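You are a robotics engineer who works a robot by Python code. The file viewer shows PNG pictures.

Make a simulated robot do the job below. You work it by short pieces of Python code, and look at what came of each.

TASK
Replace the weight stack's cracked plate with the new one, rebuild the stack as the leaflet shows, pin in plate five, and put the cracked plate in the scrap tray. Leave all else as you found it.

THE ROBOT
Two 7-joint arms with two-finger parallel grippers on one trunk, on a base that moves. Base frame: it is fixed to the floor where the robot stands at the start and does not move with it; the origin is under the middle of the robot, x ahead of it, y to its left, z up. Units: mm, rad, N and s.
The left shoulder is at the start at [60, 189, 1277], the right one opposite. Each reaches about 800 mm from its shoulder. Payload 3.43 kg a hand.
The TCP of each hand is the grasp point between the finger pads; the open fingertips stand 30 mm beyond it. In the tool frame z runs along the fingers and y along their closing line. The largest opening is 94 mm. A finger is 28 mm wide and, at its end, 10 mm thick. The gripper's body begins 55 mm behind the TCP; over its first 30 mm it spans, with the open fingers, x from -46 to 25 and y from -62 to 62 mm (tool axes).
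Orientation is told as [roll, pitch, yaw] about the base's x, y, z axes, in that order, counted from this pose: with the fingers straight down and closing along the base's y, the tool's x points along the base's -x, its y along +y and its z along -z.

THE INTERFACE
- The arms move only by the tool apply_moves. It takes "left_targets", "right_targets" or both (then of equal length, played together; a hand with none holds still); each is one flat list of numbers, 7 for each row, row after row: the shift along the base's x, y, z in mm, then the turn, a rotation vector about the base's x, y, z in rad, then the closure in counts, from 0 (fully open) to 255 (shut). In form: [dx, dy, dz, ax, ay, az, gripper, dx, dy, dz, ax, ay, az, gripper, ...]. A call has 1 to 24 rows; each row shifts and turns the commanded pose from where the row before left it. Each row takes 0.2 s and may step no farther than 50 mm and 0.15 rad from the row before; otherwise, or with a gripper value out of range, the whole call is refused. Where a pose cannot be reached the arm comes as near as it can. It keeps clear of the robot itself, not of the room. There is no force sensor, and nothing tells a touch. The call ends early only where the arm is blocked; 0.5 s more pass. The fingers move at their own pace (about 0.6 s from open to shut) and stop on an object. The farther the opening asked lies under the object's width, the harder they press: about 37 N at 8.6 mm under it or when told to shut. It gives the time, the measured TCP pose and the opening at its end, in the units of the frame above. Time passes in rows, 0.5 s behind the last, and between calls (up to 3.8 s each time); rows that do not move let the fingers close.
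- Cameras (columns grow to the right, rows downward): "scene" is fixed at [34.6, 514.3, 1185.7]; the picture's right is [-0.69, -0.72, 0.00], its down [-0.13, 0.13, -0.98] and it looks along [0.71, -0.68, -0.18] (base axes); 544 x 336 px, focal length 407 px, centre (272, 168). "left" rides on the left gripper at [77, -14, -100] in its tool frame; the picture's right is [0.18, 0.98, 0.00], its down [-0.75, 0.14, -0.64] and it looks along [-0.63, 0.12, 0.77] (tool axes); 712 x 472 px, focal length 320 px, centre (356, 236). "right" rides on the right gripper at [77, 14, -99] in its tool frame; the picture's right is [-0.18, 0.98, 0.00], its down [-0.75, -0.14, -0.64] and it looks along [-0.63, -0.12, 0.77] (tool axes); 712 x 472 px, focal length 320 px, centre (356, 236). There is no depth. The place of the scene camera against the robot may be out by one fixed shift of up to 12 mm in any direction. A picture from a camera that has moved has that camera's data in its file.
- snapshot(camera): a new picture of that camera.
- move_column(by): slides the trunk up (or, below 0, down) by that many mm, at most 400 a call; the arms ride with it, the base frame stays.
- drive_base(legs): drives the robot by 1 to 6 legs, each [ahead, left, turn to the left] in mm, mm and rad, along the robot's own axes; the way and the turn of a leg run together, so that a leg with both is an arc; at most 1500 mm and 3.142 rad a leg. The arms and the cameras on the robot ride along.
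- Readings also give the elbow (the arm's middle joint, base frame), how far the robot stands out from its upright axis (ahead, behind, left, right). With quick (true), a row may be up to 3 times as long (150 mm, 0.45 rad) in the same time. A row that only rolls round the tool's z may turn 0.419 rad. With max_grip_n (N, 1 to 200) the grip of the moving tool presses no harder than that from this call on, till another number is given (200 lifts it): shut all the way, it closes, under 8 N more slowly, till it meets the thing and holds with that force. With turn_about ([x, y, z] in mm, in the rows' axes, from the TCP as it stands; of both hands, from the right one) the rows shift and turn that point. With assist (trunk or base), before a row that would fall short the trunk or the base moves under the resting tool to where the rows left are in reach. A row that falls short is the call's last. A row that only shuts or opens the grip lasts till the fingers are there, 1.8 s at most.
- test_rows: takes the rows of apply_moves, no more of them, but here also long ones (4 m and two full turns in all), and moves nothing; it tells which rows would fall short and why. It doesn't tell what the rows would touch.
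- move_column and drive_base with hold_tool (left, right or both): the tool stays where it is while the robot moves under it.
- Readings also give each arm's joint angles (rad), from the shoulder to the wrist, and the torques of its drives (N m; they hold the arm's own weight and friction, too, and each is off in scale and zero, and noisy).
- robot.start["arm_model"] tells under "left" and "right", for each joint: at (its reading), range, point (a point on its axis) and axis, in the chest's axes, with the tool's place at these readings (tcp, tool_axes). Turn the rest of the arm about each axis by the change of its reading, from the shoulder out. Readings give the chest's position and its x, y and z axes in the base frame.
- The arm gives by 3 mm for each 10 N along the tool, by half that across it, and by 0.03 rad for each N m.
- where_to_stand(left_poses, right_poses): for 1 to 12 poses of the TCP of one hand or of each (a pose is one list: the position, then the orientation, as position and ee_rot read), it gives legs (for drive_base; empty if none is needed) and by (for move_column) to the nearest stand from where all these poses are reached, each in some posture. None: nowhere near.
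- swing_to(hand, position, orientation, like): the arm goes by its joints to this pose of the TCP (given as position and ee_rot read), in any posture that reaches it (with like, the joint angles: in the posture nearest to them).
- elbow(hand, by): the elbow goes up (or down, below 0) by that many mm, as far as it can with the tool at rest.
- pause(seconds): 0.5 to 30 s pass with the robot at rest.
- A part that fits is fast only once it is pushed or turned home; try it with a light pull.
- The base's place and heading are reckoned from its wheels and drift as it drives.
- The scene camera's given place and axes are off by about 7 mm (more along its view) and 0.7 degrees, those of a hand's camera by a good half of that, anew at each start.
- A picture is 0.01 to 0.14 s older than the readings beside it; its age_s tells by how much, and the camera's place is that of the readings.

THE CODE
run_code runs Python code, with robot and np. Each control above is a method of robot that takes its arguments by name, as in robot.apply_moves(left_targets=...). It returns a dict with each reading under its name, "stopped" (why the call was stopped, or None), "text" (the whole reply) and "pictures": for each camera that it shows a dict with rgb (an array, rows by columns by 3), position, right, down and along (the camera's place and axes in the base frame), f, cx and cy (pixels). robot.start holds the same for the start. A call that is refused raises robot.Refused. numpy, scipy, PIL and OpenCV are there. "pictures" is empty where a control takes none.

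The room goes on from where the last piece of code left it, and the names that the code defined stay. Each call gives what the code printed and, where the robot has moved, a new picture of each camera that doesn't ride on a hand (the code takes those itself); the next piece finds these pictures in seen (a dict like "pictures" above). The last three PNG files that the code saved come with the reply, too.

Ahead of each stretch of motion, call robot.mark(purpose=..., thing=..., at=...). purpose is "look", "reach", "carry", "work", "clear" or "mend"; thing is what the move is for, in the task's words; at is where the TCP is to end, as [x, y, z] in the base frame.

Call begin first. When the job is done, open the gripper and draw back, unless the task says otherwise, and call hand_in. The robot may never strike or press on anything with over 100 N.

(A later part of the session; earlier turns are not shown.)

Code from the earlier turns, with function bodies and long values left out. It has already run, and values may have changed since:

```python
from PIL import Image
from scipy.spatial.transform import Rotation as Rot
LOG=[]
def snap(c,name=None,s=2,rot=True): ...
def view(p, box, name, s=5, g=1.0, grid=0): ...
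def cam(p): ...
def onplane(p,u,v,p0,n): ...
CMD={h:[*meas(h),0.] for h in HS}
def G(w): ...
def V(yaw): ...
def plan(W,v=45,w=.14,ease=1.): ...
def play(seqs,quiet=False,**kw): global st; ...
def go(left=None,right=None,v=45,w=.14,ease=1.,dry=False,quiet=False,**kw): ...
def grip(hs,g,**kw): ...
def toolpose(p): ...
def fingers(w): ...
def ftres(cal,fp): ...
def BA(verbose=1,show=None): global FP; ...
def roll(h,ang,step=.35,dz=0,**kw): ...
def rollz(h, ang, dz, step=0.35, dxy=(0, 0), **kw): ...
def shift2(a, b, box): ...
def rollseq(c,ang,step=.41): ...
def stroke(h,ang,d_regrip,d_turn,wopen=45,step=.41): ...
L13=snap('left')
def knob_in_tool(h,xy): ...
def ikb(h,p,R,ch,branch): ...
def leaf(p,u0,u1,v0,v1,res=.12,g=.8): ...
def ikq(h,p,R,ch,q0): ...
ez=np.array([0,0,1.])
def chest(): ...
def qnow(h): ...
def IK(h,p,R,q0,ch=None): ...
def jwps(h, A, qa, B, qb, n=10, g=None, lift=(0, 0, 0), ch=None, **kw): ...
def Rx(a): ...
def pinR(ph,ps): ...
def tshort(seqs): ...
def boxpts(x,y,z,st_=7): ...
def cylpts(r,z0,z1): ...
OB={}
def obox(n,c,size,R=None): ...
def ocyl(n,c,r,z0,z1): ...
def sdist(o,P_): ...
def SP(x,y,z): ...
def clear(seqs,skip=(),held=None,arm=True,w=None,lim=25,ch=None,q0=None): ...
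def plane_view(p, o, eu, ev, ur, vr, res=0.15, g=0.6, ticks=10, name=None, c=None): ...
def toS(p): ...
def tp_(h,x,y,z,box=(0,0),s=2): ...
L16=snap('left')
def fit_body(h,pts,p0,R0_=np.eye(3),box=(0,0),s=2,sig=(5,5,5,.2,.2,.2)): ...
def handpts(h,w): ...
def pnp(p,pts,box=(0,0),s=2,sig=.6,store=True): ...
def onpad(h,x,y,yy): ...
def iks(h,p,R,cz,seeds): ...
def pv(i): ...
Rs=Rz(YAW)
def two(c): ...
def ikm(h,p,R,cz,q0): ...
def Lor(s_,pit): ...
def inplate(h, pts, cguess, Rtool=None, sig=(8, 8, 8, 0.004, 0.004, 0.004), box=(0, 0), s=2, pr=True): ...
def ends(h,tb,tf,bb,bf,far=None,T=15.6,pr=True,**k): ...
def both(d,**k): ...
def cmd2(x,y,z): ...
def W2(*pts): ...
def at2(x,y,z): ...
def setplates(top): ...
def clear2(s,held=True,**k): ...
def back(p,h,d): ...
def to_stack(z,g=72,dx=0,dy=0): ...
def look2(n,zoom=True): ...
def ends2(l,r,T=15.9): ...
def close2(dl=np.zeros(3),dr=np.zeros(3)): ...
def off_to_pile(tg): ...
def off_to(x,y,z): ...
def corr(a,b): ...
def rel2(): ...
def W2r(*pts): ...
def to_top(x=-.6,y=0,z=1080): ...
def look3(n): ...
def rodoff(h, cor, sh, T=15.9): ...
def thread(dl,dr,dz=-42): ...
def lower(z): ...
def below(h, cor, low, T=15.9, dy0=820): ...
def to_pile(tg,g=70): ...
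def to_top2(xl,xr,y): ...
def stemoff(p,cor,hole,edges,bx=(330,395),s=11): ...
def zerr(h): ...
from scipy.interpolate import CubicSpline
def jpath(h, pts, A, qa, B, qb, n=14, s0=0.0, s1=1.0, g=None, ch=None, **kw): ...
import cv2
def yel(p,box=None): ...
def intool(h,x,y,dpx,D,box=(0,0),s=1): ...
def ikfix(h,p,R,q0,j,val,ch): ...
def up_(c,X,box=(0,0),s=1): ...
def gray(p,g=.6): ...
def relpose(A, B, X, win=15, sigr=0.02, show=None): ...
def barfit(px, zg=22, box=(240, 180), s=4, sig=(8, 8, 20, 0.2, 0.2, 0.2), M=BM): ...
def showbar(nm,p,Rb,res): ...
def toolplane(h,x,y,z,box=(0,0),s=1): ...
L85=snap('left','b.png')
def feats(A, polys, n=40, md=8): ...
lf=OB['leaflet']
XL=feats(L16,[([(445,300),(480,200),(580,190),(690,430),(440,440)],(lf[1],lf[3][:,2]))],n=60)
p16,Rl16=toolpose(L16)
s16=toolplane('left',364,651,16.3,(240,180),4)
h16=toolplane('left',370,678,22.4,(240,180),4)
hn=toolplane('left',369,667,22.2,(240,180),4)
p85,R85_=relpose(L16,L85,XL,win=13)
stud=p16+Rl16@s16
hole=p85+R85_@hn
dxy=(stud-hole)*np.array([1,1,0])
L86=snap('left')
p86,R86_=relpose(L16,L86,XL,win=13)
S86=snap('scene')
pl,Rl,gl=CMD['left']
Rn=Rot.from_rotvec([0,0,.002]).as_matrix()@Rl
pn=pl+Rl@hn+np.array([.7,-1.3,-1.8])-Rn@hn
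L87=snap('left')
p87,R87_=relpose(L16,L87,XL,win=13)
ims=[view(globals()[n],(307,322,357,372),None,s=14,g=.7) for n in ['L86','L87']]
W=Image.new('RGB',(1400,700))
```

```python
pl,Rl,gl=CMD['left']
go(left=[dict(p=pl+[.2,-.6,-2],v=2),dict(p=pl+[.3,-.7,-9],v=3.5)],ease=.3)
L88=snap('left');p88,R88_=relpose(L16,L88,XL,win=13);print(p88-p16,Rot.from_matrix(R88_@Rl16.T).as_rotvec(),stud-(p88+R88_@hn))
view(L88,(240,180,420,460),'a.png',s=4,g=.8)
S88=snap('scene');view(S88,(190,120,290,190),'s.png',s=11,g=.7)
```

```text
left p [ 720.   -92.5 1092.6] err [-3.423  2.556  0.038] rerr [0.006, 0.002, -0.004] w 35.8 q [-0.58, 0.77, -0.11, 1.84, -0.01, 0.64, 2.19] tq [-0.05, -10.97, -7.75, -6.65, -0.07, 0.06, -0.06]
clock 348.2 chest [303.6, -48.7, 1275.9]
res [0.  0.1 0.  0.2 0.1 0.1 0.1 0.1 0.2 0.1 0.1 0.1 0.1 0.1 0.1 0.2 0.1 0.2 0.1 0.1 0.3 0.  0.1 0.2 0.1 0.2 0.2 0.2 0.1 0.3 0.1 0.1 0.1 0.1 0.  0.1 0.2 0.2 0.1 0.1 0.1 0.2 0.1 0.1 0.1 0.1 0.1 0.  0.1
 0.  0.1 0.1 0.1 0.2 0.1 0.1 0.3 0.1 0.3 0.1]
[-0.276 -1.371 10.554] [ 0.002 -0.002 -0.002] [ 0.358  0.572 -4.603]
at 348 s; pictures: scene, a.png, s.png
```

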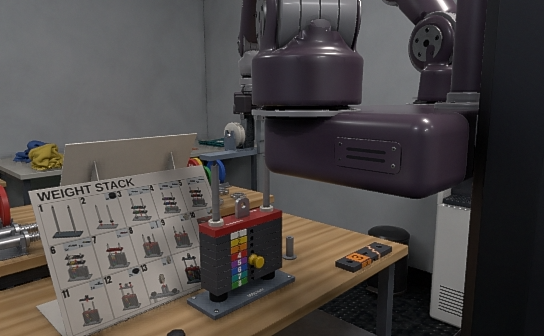

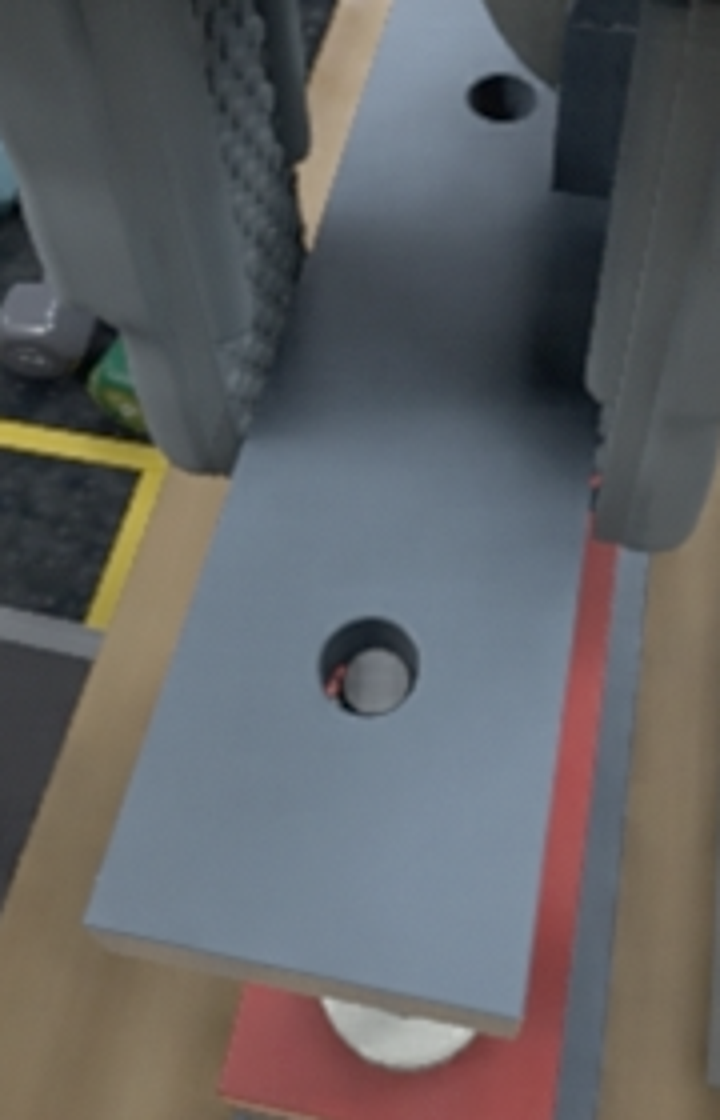

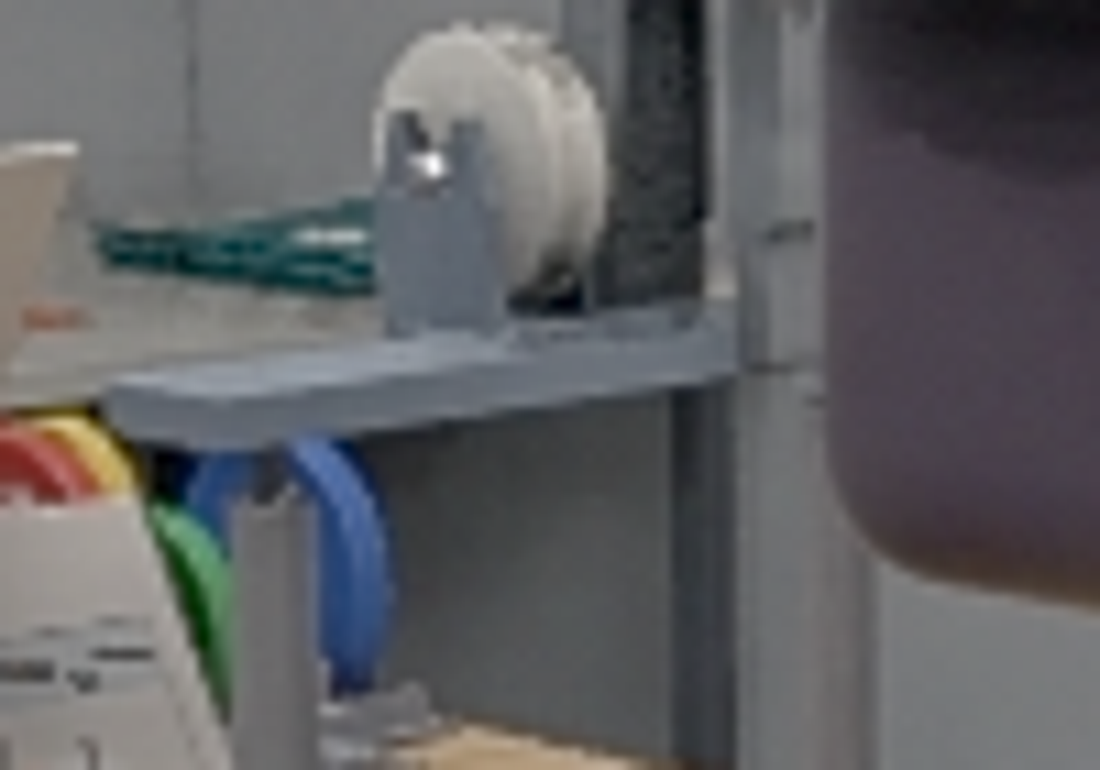

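```python
pl,Rl,gl=CMD['left']
go(left=[dict(p=pl+[.2,.4,-11.6],v=4)],ease=.4)
L89=snap('left');p89,R89_=relpose(L16,L89,XL,win=13);print(p89-p16,Rot.from_matrix(R89_@Rl16.T).as_rotvec(),stud-(p89+R89_@hn))
ims=[view(globals()[n],(240,180,420,460),None,s=4,g=.8) for n in ['L89','L16']]
W=Image.new('RGB',(720*2,1120))
for i,im in enumerate(ims): W.paste(im,(720*i,0))
W.save('a.png')
S89=snap('scene');view(S89,(190,120,290,190),'s.png',s=11,g=.7)
ims=[view(LOG[i],(256,170,456,370),None,s=2.4,g=.6) for i in [28,30,31,34,35,9,10,12,22]]
W=Image.new('RGB',(480*3,480*3))
for i,im in enumerate(ims): W.paste(im,(480*(i%3),480*(i//3)))
W.save('b.png')
for i in [28,30,31,32,33,34,35,9,10,12,14,16,18,20,22]: print(i,LOG[i]['tcp'],LOG[i]['rpy'],LOG[i]['w'])
```

```text
left p [ 718.5  -93.4 1081.7] err [-5.123  1.256  0.738] rerr [0.009, 0.004, -0.004] w 35.8 q [-0.58, 0.79, -0.1, 1.83, -0.01, 0.61, 2.19] tq [-0.75, -10.69, -7.66, -6.94, -0.14, -0.11, 0.05]
clock 349.5 chest [303.6, -48.8, 1275.9]
res [ 0.4  0.1  0.4  0.3  0.2  0.2  0.3  0.5  0.3  0.1  0.3  0.3  0.6  0.1  0.3  0.5  0.5  0.4  0.3  0.1  0.6  0.3  0.3  0.3  0.1 33.8  0.1  0.1  0.4  0.2  0.3  0.1  0.1  0.4  0.4  0.5  0.  61.8  0.3
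  0.4  0.4  0.1  0.3  0.5  0.2  0.5 13.1  0.3  0.3  0.4  9.2  0.1  0.1  0.2  0.8  0.2  0.6  0.3  6.4  0.4]
[ 0.084 -0.541 -1.364] [ 0.003  0.    -0.003] [ 0.059 -0.287  7.36 ]
28 [ 721.3 -127.3 1132.1] [-0.004 -0.005 -2.063] 54.9
30 [ 721.4 -126.9 1094. ] [ 0.    -0.006 -2.062] 32.1
31 [ 721.5 -126.5 1095.4] [ 0.    -0.007 -3.101] 32.1
32 [ 720.6 -127.2 1097.2] [-0.005 -0.006 -3.105] 32.1
33 [ 721.3 -124.7 1098.3] [ 0.003 -0.005 -3.108] 32.1
34 [ 721.6 -125.9 1099.5] [ 0.002 -0.01  -3.105] 32.1
35 [ 721.2 -126.  1103.7] [ 0.001 -0.006 -3.102] 31.7
9 [ 715.1   25.4 1131.6] [ 0.005 -0.004 -3.102] 55.2
10 [ 714.4   23.9 1092.1] [ 0.002  0.001 -3.102] 32.0
12 [ 717.1   23.9 1094.4] [ 0.002 -0.002  0.04 ] 32.0
14 [ 716.    24.5 1094.2] [ 0.003 -0.001  2.594] 32.0
16 [ 715.3   23.7 1095.6] [-0.004 -0.003  2.596] 32.0
18 [ 715.6   24.4 1095.7] [0.001 0.    2.596] 32.0
20 [ 715.3   24.7 1098.5] [-0.001 -0.002  2.593] 32.0
22 [ 715.1   24.8 1100.8] [ 0.    -0.001  2.599] 32.0
at 349 s; pictures: scene, a.png, s.png, b.png
```

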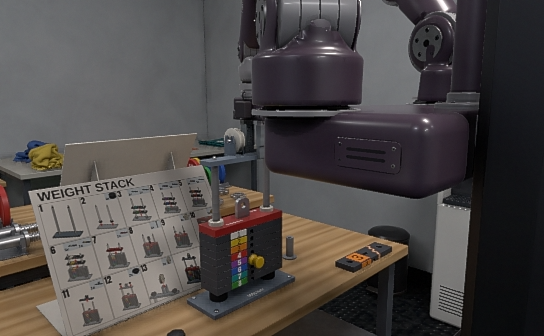

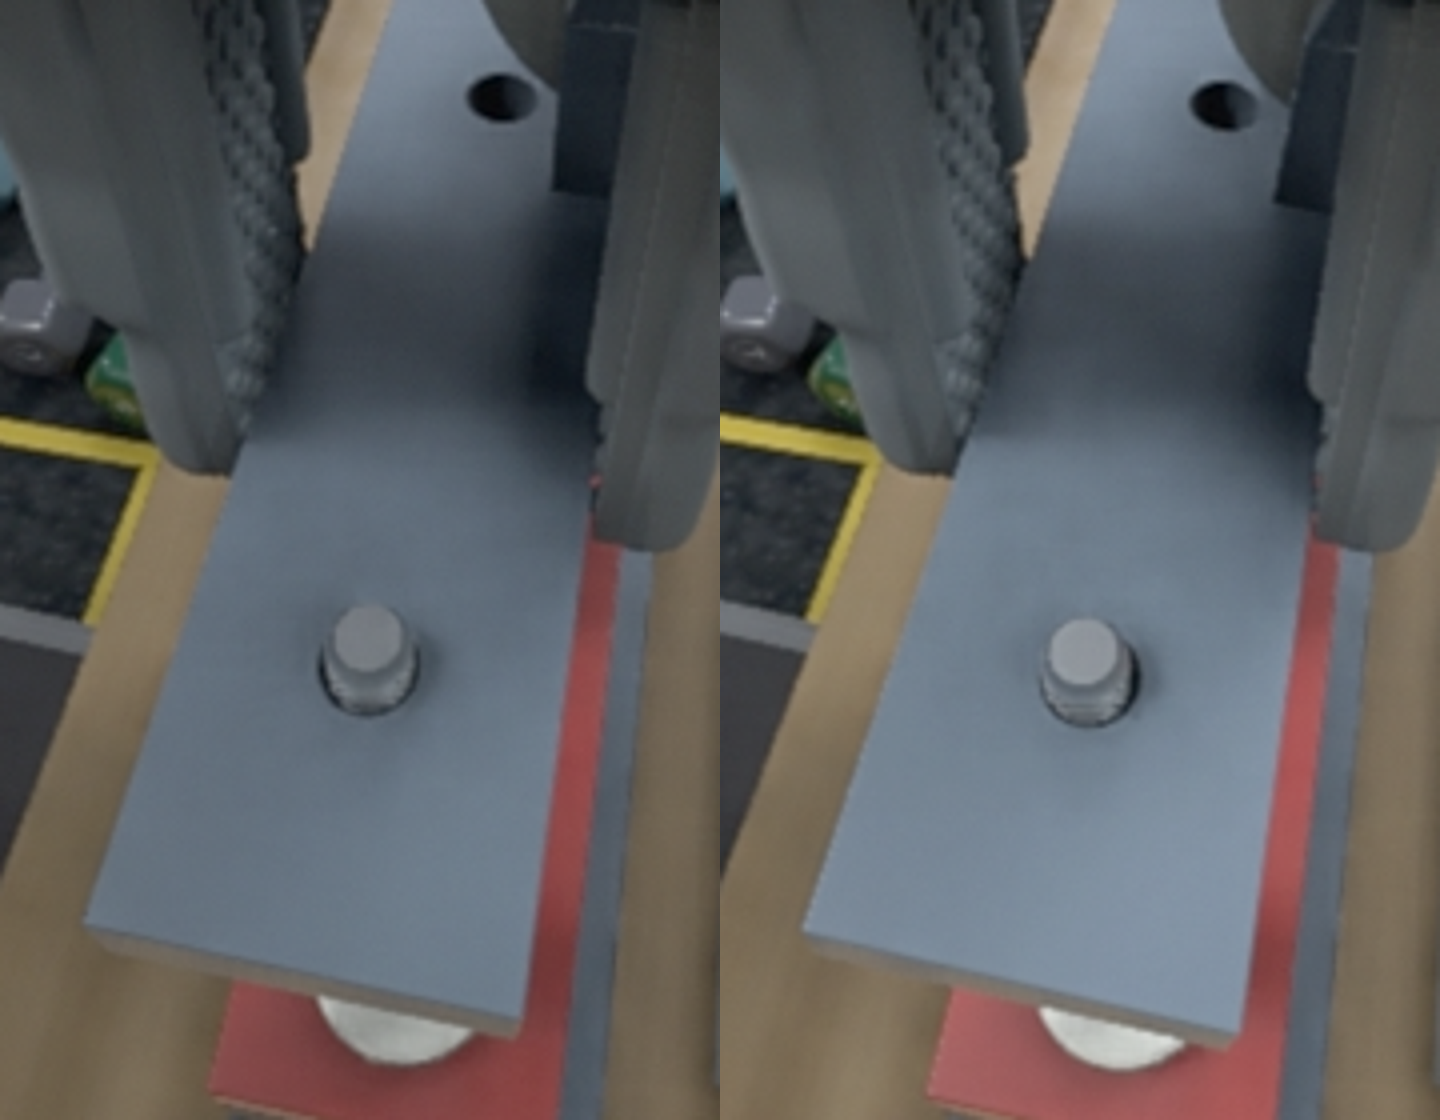

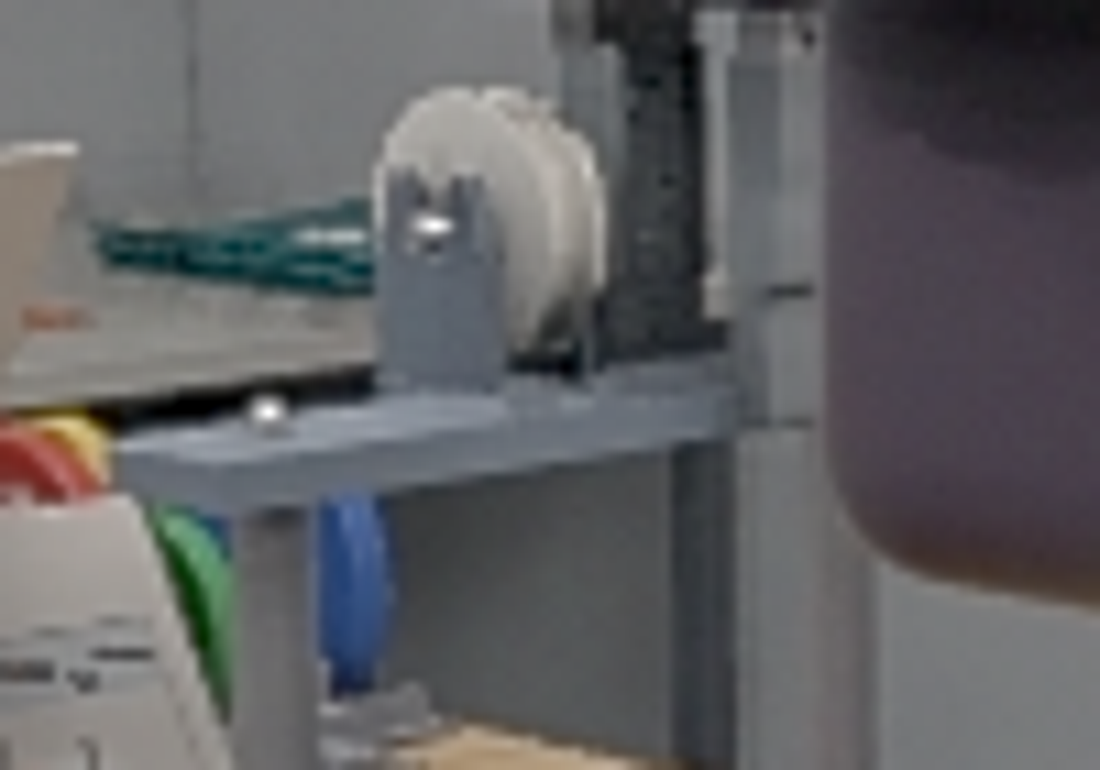

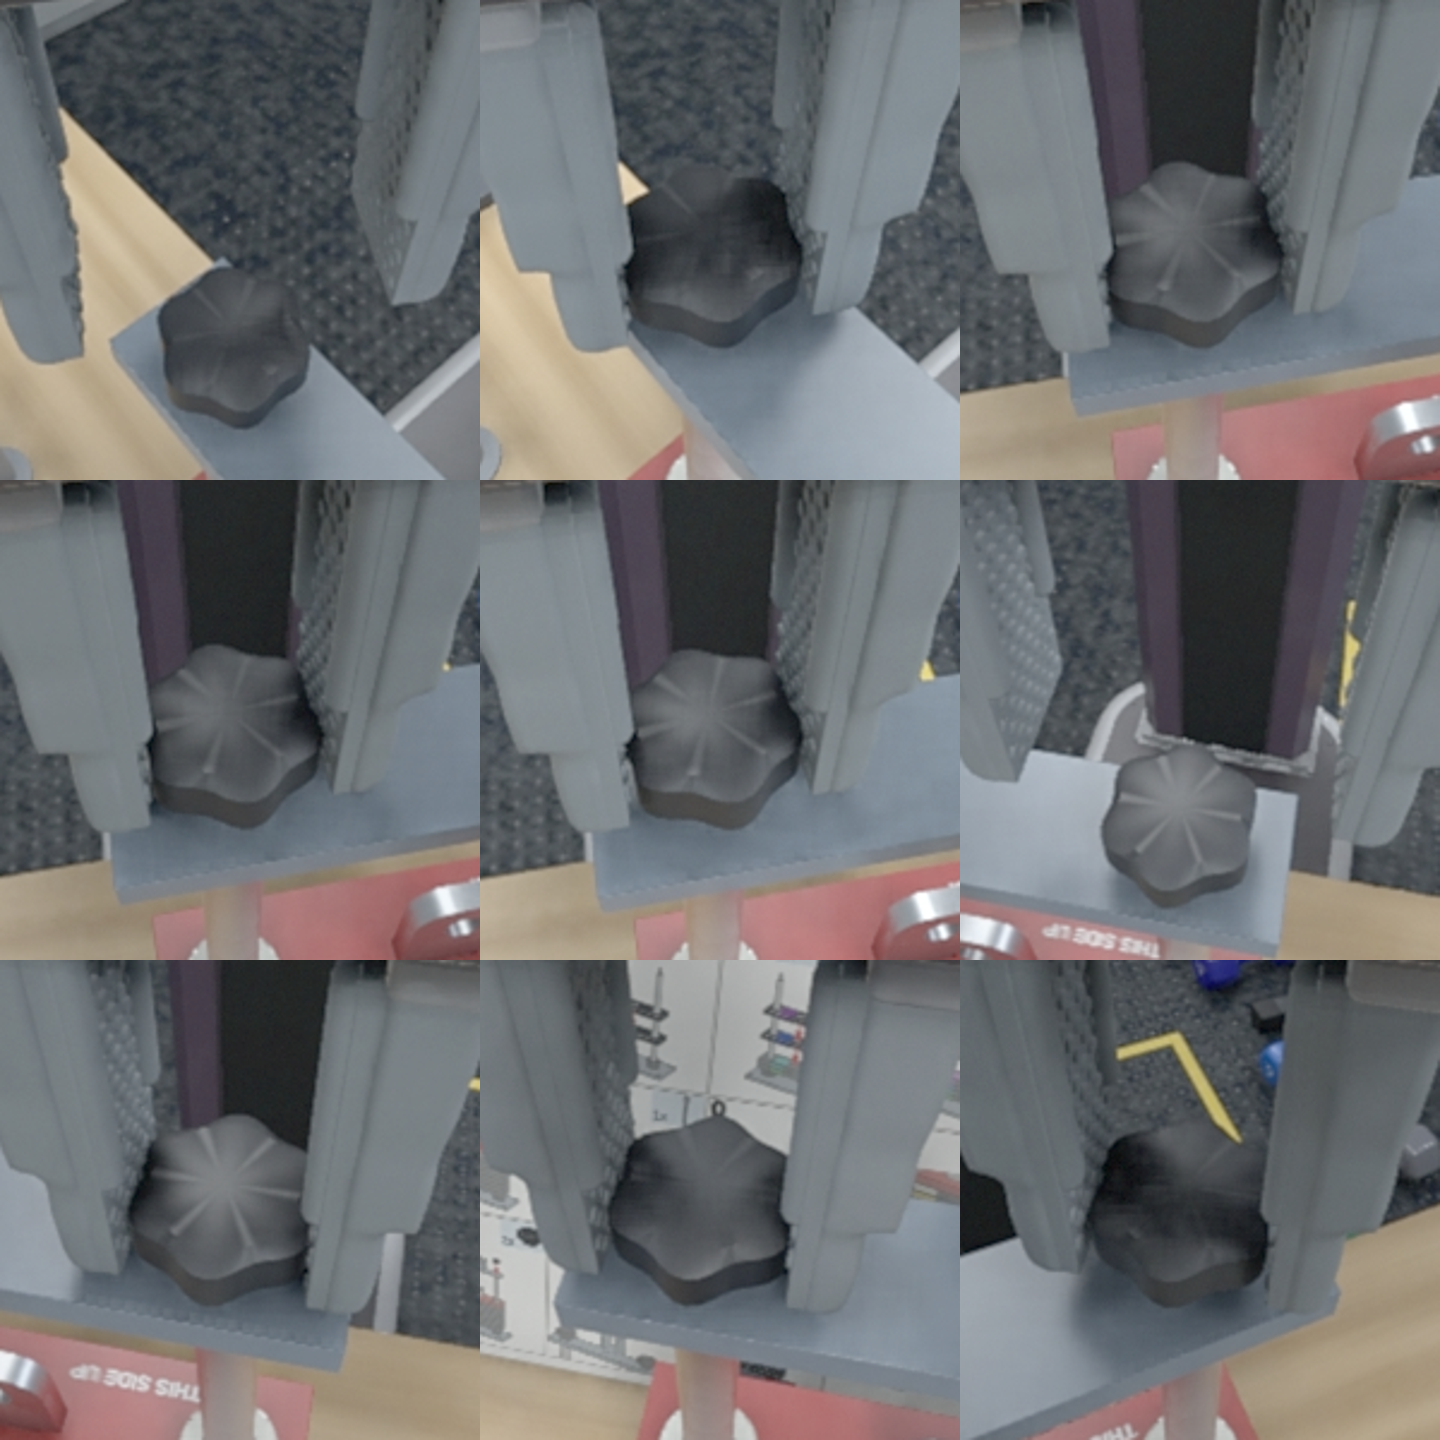

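```python
OB['bar']=('b',SP(0,0,1054),np.array([18,100,5.5]),Rs)
OB['pulley']=('b',SP(25.5,0,1090),np.array([28,19,31.]),Rs)
def handdist(s,wl=55,wr=32):
    out=[]
    for a,b in zip(s['left'],s['right']):
        A=np.vstack(list(handpts('left',wl).values()))@a[1].T+a[0];B=np.vstack(list(handpts('right',wr).values()))@b[1].T+b[0]
        from scipy.spatial import cKDTree
        out.append(round(float(cKDTree(A).query(B)[0].min())))
    return out
pl,Rl,gl=CMD['left'];pLpre=np.array([656.5,164.5,808.])
ptsL=np.array([pl+[0,0,22],pl+[-30,0,34],[640,-60,1105],[625,40,1050],[636,135,935],[654,162,850],pLpre])
d=np.r_[0,np.cumsum(np.linalg.norm(np.diff(ptsL,axis=0),axis=1))];cs=CubicSpline(d/d[-1],ptsL,bc_type='natural')
yaw0=1.604
WL=[dict(p=ptsL[0],v=20)]+[dict(p=cs(u),R=V(yaw0+(2.6-yaw0)*np.clip((u-.25)/.6,0,1)),g=G(50),v=30 if u<.12 else 46) for u in np.linspace(.03,1,26)]
CMD['left'][2]=G(52);sL=plan({'left':WL},46,.14,1.5)['left'];CMD['left'][2]=gl
pr,Rr,gr=CMD['right'];pRover=np.array([722.2,-124.0,1109.5])
sR=plan({'right':[dict(p=[730,-200,1125],R=V(2.95),r=40),dict(p=pRover+[0,-8,9],R=V(3.178),r=8,v=30),dict(p=pRover,v=12)]},40,.14,1.5)['right']
print(len(sL),len(sR));sR=[list(CMD['right'])]*(len(sL)-len(sR))+sR
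s={'left':sL,'right':sR}
clear({'left':sL},w=52,lim=30);clear({'right':sR},w=32,lim=30);print(handdist(s));print(tshort(s))
```

```text
15 8
left 15 rows; near: {'camera/bar': (-0.2, 11), 'finger/pulley': (0.9, 4), 'finger/bar': (5.0, 1), 'camera/rodL': (11.7, 11), 'finger/rodR': (19.6, 3), 'body/pulley': (21.3, 1), 'finger/knobL': (22.5, 15), 'camera/pulley': (28.2, 9)} ik 0.0 [0.08, 1.32, 0.23, 1.79, 0.0, -0.2, 2.52]
right 15 rows; near: {'finger/rodR': (14.8, 15), 'finger/bar': (20.0, 15), 'finger/pulley': (21.7, 15)} ik 0.0 [-0.31, 0.61, -0.06, 2.03, 0.0, 0.57, -2.87]
[68, 69, 75, 98, 135, 174, 208, 228, 227, 230, 233, 230, 219, 221, 222]
every row is in reach
at 349 s; pictures: scene
```

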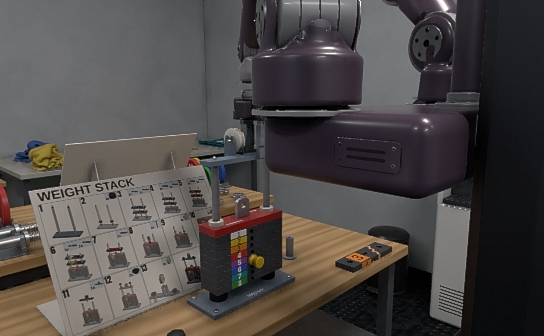

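```python
ptsL=np.array([pl+[0,-3,22],pl+[-35,-8,35],[632,-72,1108],[612,40,1062],[624,140,950],[650,168,858],pLpre])
d=np.r_[0,np.cumsum(np.linalg.norm(np.diff(ptsL,axis=0),axis=1))];cs=CubicSpline(d/d[-1],ptsL,bc_type='natural')
WL=[dict(p=ptsL[0],v=20)]+[dict(p=cs(u),R=V(yaw0+(2.6-yaw0)*np.clip((u-.5)/.48,0,1)),g=G(50),v=30 if u<.12 else 46) for u in np.linspace(.03,1,26)]
CMD['left'][2]=G(52);sL=plan({'left':WL},46,.145,1.5)['left'];CMD['left'][2]=gl
sR=plan({'right':[dict(p=[730,-200,1125],R=V(2.95),r=40),dict(p=pRover+[0,-8,9],R=V(3.178),r=8,v=30),dict(p=pRover,v=12)]},34,.12,1.5)['right']
print(len(sL),len(sR));sR=[list(CMD['right'])]*(len(sL)-len(sR))+sR
s={'left':sL,'right':sR}
clear({'left':sL},w=52,lim=35);clear({'right':sR},w=32,lim=30);print(handdist(s));print(tshort(s))
```

```text
17 9
left 17 rows; near: {'finger/bar': (5.1, 1), 'camera/bar': (7.5, 12), 'finger/pulley': (10.0, 1), 'finger/rodR': (16.4, 3), 'body/pulley': (20.9, 1), 'finger/knobL': (22.5, 17), 'camera/rodL': (26.5, 12)} ik 0.0 [0.08, 1.32, 0.23, 1.79, 0.0, -0.2, 2.52]
right 17 rows; near: {'finger/rodR': (14.8, 17), 'finger/bar': (20.0, 17), 'finger/pulley': (21.7, 17)} ik 0.0 [-0.31, 0.61, -0.06, 2.03, 0.0, 0.57, -2.87]
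[68, 65, 66, 81, 113, 154, 193, 230, 253, 252, 246, 243, 239, 242, 226, 223, 222]
every row is in reach
at 349 s; pictures: scene
```

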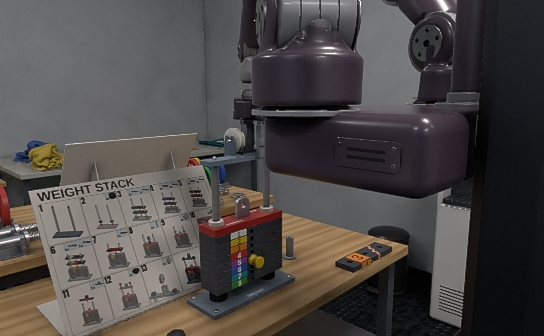

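```python
ptsL=np.array([pl+[0,-3,22],pl+[-35,-8,35],[632,-72,1110],[610,60,1080],[620,168,975],[648,176,865],pLpre])
d=np.r_[0,np.cumsum(np.linalg.norm(np.diff(ptsL,axis=0),axis=1))];cs=CubicSpline(d/d[-1],ptsL,bc_type='natural')
WL=[dict(p=ptsL[0],v=20)]+[dict(p=cs(u),R=V(yaw0+(2.6-yaw0)*np.clip((u-.55)/.44,0,1)),g=G(50),v=30 if u<.12 else 46) for u in np.linspace(.03,1,26)]
CMD['left'][2]=G(52);sL=plan({'left':WL},46,.145,1.5)['left'];CMD['left'][2]=gl
sR=plan({'right':[dict(p=[730,-200,1125],R=V(2.95),r=40),dict(p=pRover+[0,-8,9],R=V(3.178),r=8,v=30),dict(p=pRover,v=12)]},34,.12,1.5)['right']
sR=[list(CMD['right'])]*(len(sL)-len(sR))+sR
s={'left':sL,'right':sR}
clear({'left':sL},w=52,lim=35)
import io,contextlib
buf=io.StringIO()
with contextlib.redirect_stdout(buf): clear({'left':sL},w=52,lim=20)
assert 'camera' not in buf.getvalue()
robot.mark(purpose='clear',thing='crossbar',at=[float(x) for x in ptsL[1]])
grip('left',G(52),quiet=True);L90=snap('left')
robot.mark(purpose='carry',thing='right knob (left hand reaches for the left knob)',at=[722.,-126.,1101.])
play(s)
R101=snap('right');L91=snap('left')
W=Image.new('RGB',(1440,1440))
for i,(p,b) in enumerate([(R101,(236,200,476,440)),(LOG[35],(236,200,476,440)),(L91,(266,200,446,380)),(L13,(266,200,446,380))]): W.paste(view(p,b,None,s=720/(b[2]-b[0]),g=.6),(720*(i%2),720*(i//2)))
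W.save('a.png')
S91=snap('scene');view(S91,(190,120,290,190),'s.png',s=11,g=.7)
```

```text
left 18 rows; near: {'finger/bar': (5.1, 1), 'finger/pulley': (10.0, 1), 'finger/rodR': (16.3, 3), 'body/pulley': (20.9, 1), 'finger/knobL': (22.5, 18), 'camera/bar': (33.6, 14)} ik 0.0 [0.08, 1.32, 0.23, 1.79, 0.0, -0.2, 2.52]
left p [652.9 166.2 808.2] err [-3.6  1.7  0.2] rerr [0.002, 0.008, -0.005] w 50.6 q [0.09, 1.2, 0.4, 1.72, 0.01, -0.17, 2.5] tq [-0.53, -8.41, -4.24, 0.1, 0.01, -0.12, -0.02]
right p [ 722.6 -125.6 1109.2] err [ 0.4 -1.6 -0.3] rerr [0.003, 0.006, 0.0] w 31.7 q [-0.3, 0.61, -0.1, 2.05, 0.01, 0.59, -2.89] tq [-0.39, -12.05, -5.5, -3.42, -0.01, -0.03, -0.02]
clock 354.8 chest [302.9, -46.6, 1268.2]
at 355 s; pictures: scene, a.png, s.png
```

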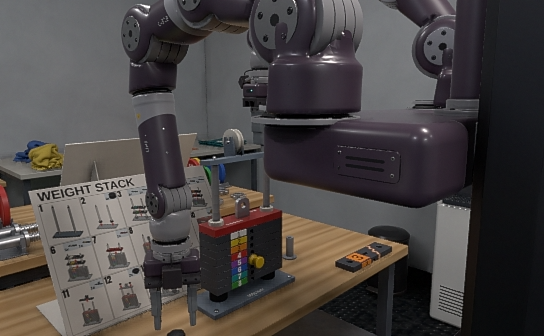

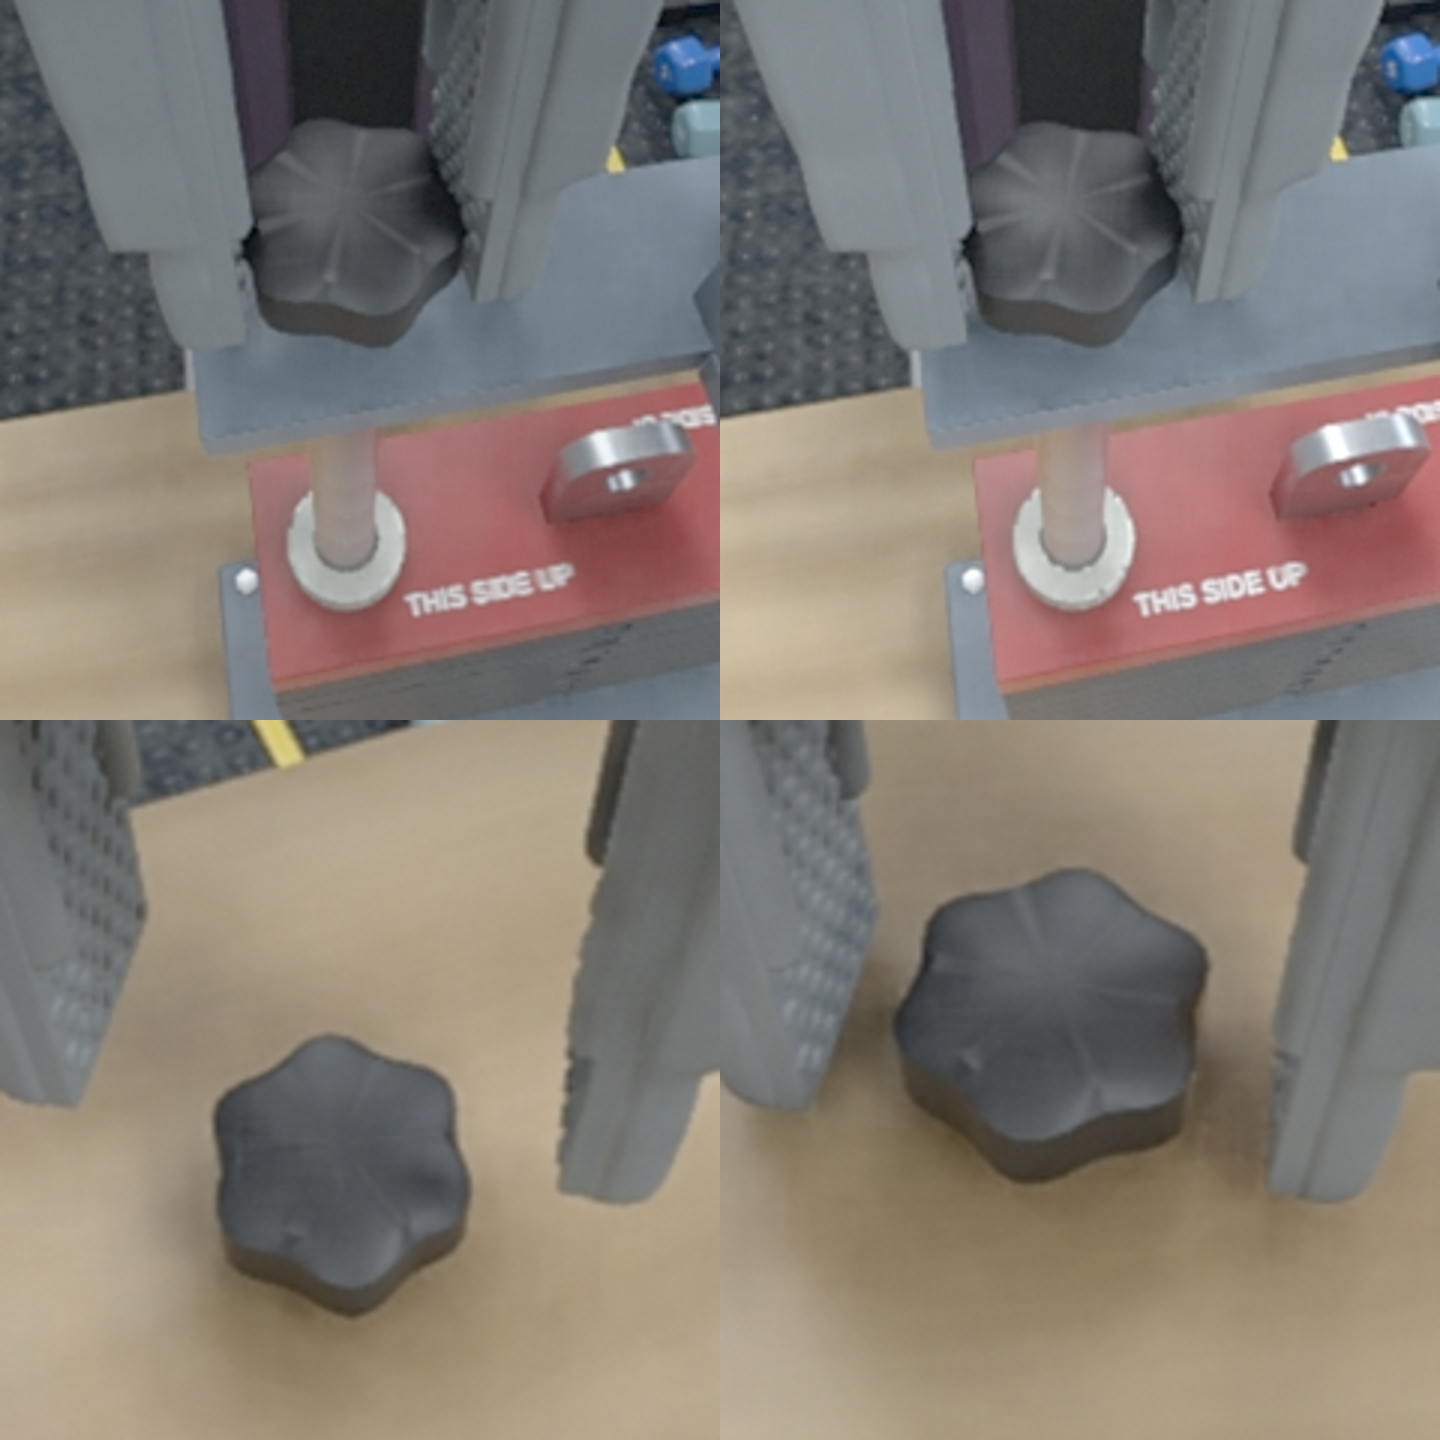

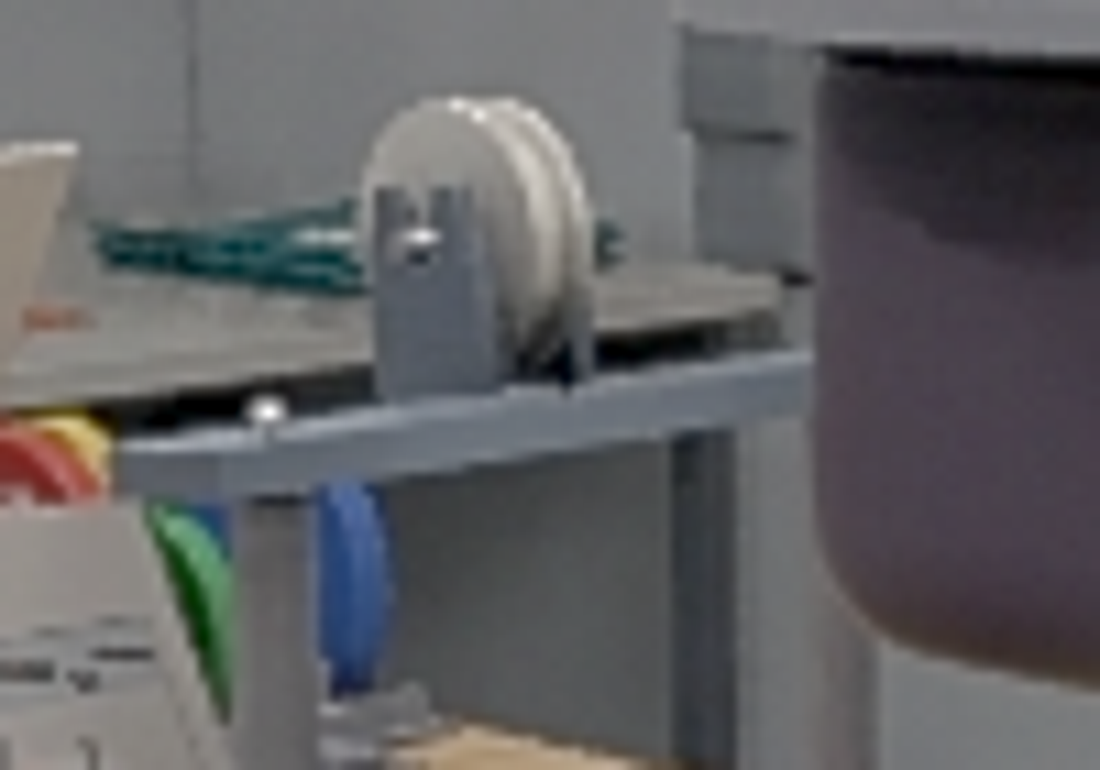

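```python
A=LOG[34]
view(A,(0,0,712,472),'a.png',s=2,g=.7)
XR=feats(A,[([(325,360),(470,335),(470,400),(330,425)],([0,0,919.8],ez)),([(305,385),(322,385),(322,440),(305,440)],([0,0,751],ez))],n=30,md=5)
XR=np.vstack([XR,feats(A,[([(30,130),(200,130),(200,300),(30,330)],([0,0,0],ez)),([(520,160),(690,160),(690,260),(480,260)],([0,0,0],ez))],n=15,md=15)])
pA,RA=toolpose(A)
for n,B in (('35',LOG[35]),('33',LOG[33]),('31',LOG[31]),('R101',R101)):
    p,R=relpose(A,B,XR,win=13);print(n,p-pA,Rot.from_matrix(R@RA.T).as_rotvec(),'reading',B['tcp']-A['tcp'],B['rpy']-A['rpy'])
print(toolplane('left',340,1152-720,51.5,(266,200),4),toolplane('left',1052-720,990-720,17.5,(266,200),4))
```

```text
res [0.2 0.2 0.1 0.4 0.2 0.7 0.2 0.1 0.2 0.2 0.1 0.4 0.5 0.3 0.7 1.2 0.1 0.5 0.2 0.8 0.5 0.4 0.7 0.8 0.3 1.2 1.2 0.7 0.7 0.7 0.1 0.4 1.  0.9 0.2 0.1 0.2 1.1 0.2 2.2 0.7 0.4 0.9 0.6 0.5 0.8 0.5 4.9 0.1
 5.2 0.7 0.6 8.9 0.3 0.2 0.3 0.4 0.4 0.3 3.4 0.3 0.3]
35 [-0.323 -0.319  3.615] [-0.    -0.001  0.002] reading [-0.4 -0.1  4.2] [-0.001  0.004  0.003]
res [0.1 0.1 0.  0.2 0.1 0.3 0.1 0.1 0.1 0.2 0.1 0.2 0.3 0.1 0.2 0.8 0.  0.2 0.1 0.3 0.2 0.1 0.1 0.4 0.2 0.8 0.5 0.3 0.7 0.5 0.1 0.2 0.1 1.9 0.1 0.  0.3 1.8 0.1 1.2 0.6 0.4 0.3 0.5 0.1 1.2 0.1 2.3 0.2
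 2.6 0.2 0.  3.3 0.3 0.3 0.1 0.3 0.5 0.1 0.2 0.5 0.2]
33 [ 0.1    0.131 -1.57 ] [-0.003 -0.002 -0.007] reading [-0.3  1.2 -1.2] [ 0.001  0.005 -0.003]
res [ 0.1  0.1  0.1  0.2  0.1  0.3  0.1  0.   0.1  0.2  0.1  0.1  0.4  0.1  0.2  0.8  0.   0.2  0.1  0.6  0.2  0.   0.1  0.5  0.2  0.9  0.7  0.3  0.5  0.7  0.1  0.2  0.6  1.   0.1  0.2  0.1  1.1  0.4
  1.7  0.3  0.2  0.5  0.3  0.6  0.6  0.5  8.6  0.1 15.8  0.2  1.4 14.1  0.2  0.2  0.1  0.2  0.3  0.3  9.   0.4  0.1]
31 [-0.354  0.073 -4.855] [0.001 0.    0.002] reading [-0.1 -0.6 -4.1] [-0.002  0.003  0.004]
res [  0.7   0.1   0.3   0.2   0.2   0.6   0.2   0.2   0.1   0.2   0.1   0.4   1.    0.6   0.6   0.4   0.2   0.2   0.1   0.1   0.2   0.6   0.    0.2   0.2   0.2   0.9   1.    0.4   0.3   0.3   0.3   0.2
   0.6   0.2   0.1   0.2   0.8   0.1   0.3   0.2   0.2   0.2   0.    0.3   0.5   0.3  15.    0.2  29.9   0.2 103.6  31.9   0.3  42.6   0.7   0.3   0.4  46.5  10.8  28.6   0.2]
R101 [ 1.196  0.435 10.564] [ 0.005 -0.002  0.   ] reading [1.  0.3 9.7] [-0.005  0.004  0.   ]
[ 2.551 -0.651 51.5  ] [ 1.172  0.317 17.5  ]
at 355 s; pictures: a.png
```

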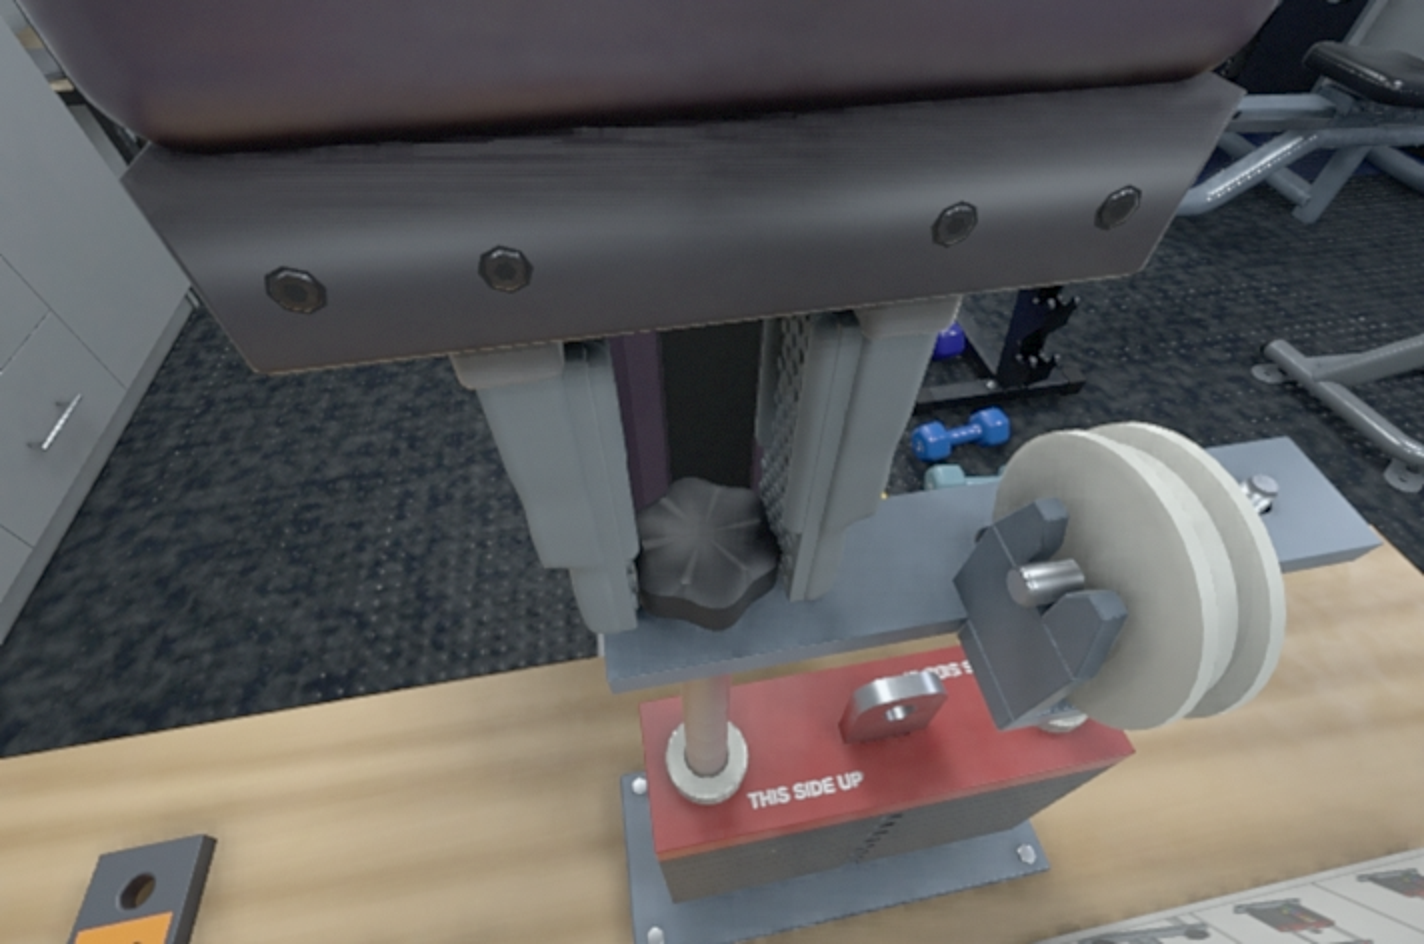

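```python
pr,Rr,gr=CMD['right'];pl,Rl,gl=CMD['left']
pk=pl+Rl@(np.array([2.3,-.65,52])-np.array([0,0,18.]))
s=plan({'right':[dict(p=pr+[-1.2,-.4,-6],v=4),dict(p=pr+[-1.2,-.4,-12.3],v=3)],'left':[dict(p=pl+(pk-pl)*np.array([1,1,.5]),v=14),dict(p=pk,v=10,g=G(46))]},ease=.6)
play(s)
R102=snap('right');L92=snap('left')
p,R=relpose(A,R102,XR,win=13);print(p-pA,Rot.from_matrix(R@RA.T).as_rotvec())
W=Image.new('RGB',(1440,1440))
for i,(p,b) in enumerate([(R102,(266,200,446,380)),(LOG[34],(266,200,446,380)),(L92,(266,200,446,380)),(L13,(266,200,446,380))]): W.paste(view(p,b,None,s=720/(b[2]-b[0]),g=.6),(720*(i%2),720*(i//2)))
W.save('a.png')
```

```text
right p [ 719.1 -125.4 1098.6] err [-1.9 -1.   1.4] rerr [0.003, 0.007, -0.002] w 31.2 q [-0.3, 0.63, -0.09, 2.05, 0.01, 0.56, -2.89] tq [-0.49, -10.02, -4.59, -3.47, 0.02, -1.08, -0.03]
left p [654.5 166.6 774.1] err [-4.306  2.729  0.1  ] rerr [-0.001, 0.003, 0.0] w 46.3 q [0.09, 1.32, 0.39, 1.6, 0.0, -0.16, 2.52] tq [0.14, -8.65, -4.32, -0.34, -0.03, 0.07, 0.03]
clock 356.4 chest [302.2, -47.4, 1267.9]
res [ 0.8  0.2  0.1  0.3  0.1  0.6  0.1  0.1  0.2  0.2  0.1  0.3  1.   0.8  0.8  0.1  0.1  0.6  0.1  0.1  0.1  0.8  0.2  0.1  0.1  0.1  0.6  0.4  0.2  0.1  0.2  0.2  0.3  1.3  0.1  0.1  0.2  1.5  0.
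  0.3  0.1  0.1  0.6  0.1  0.2  0.7  0.4  1.3  0.1  1.8  0.2  0.5  5.1  0.2  0.8  6.6  0.1  0.2  9.4 18.3  0.2]
[-0.57  -0.441 -0.071] [ 0.005 -0.    -0.   ]
at 356 s; pictures: scene, a.png
```

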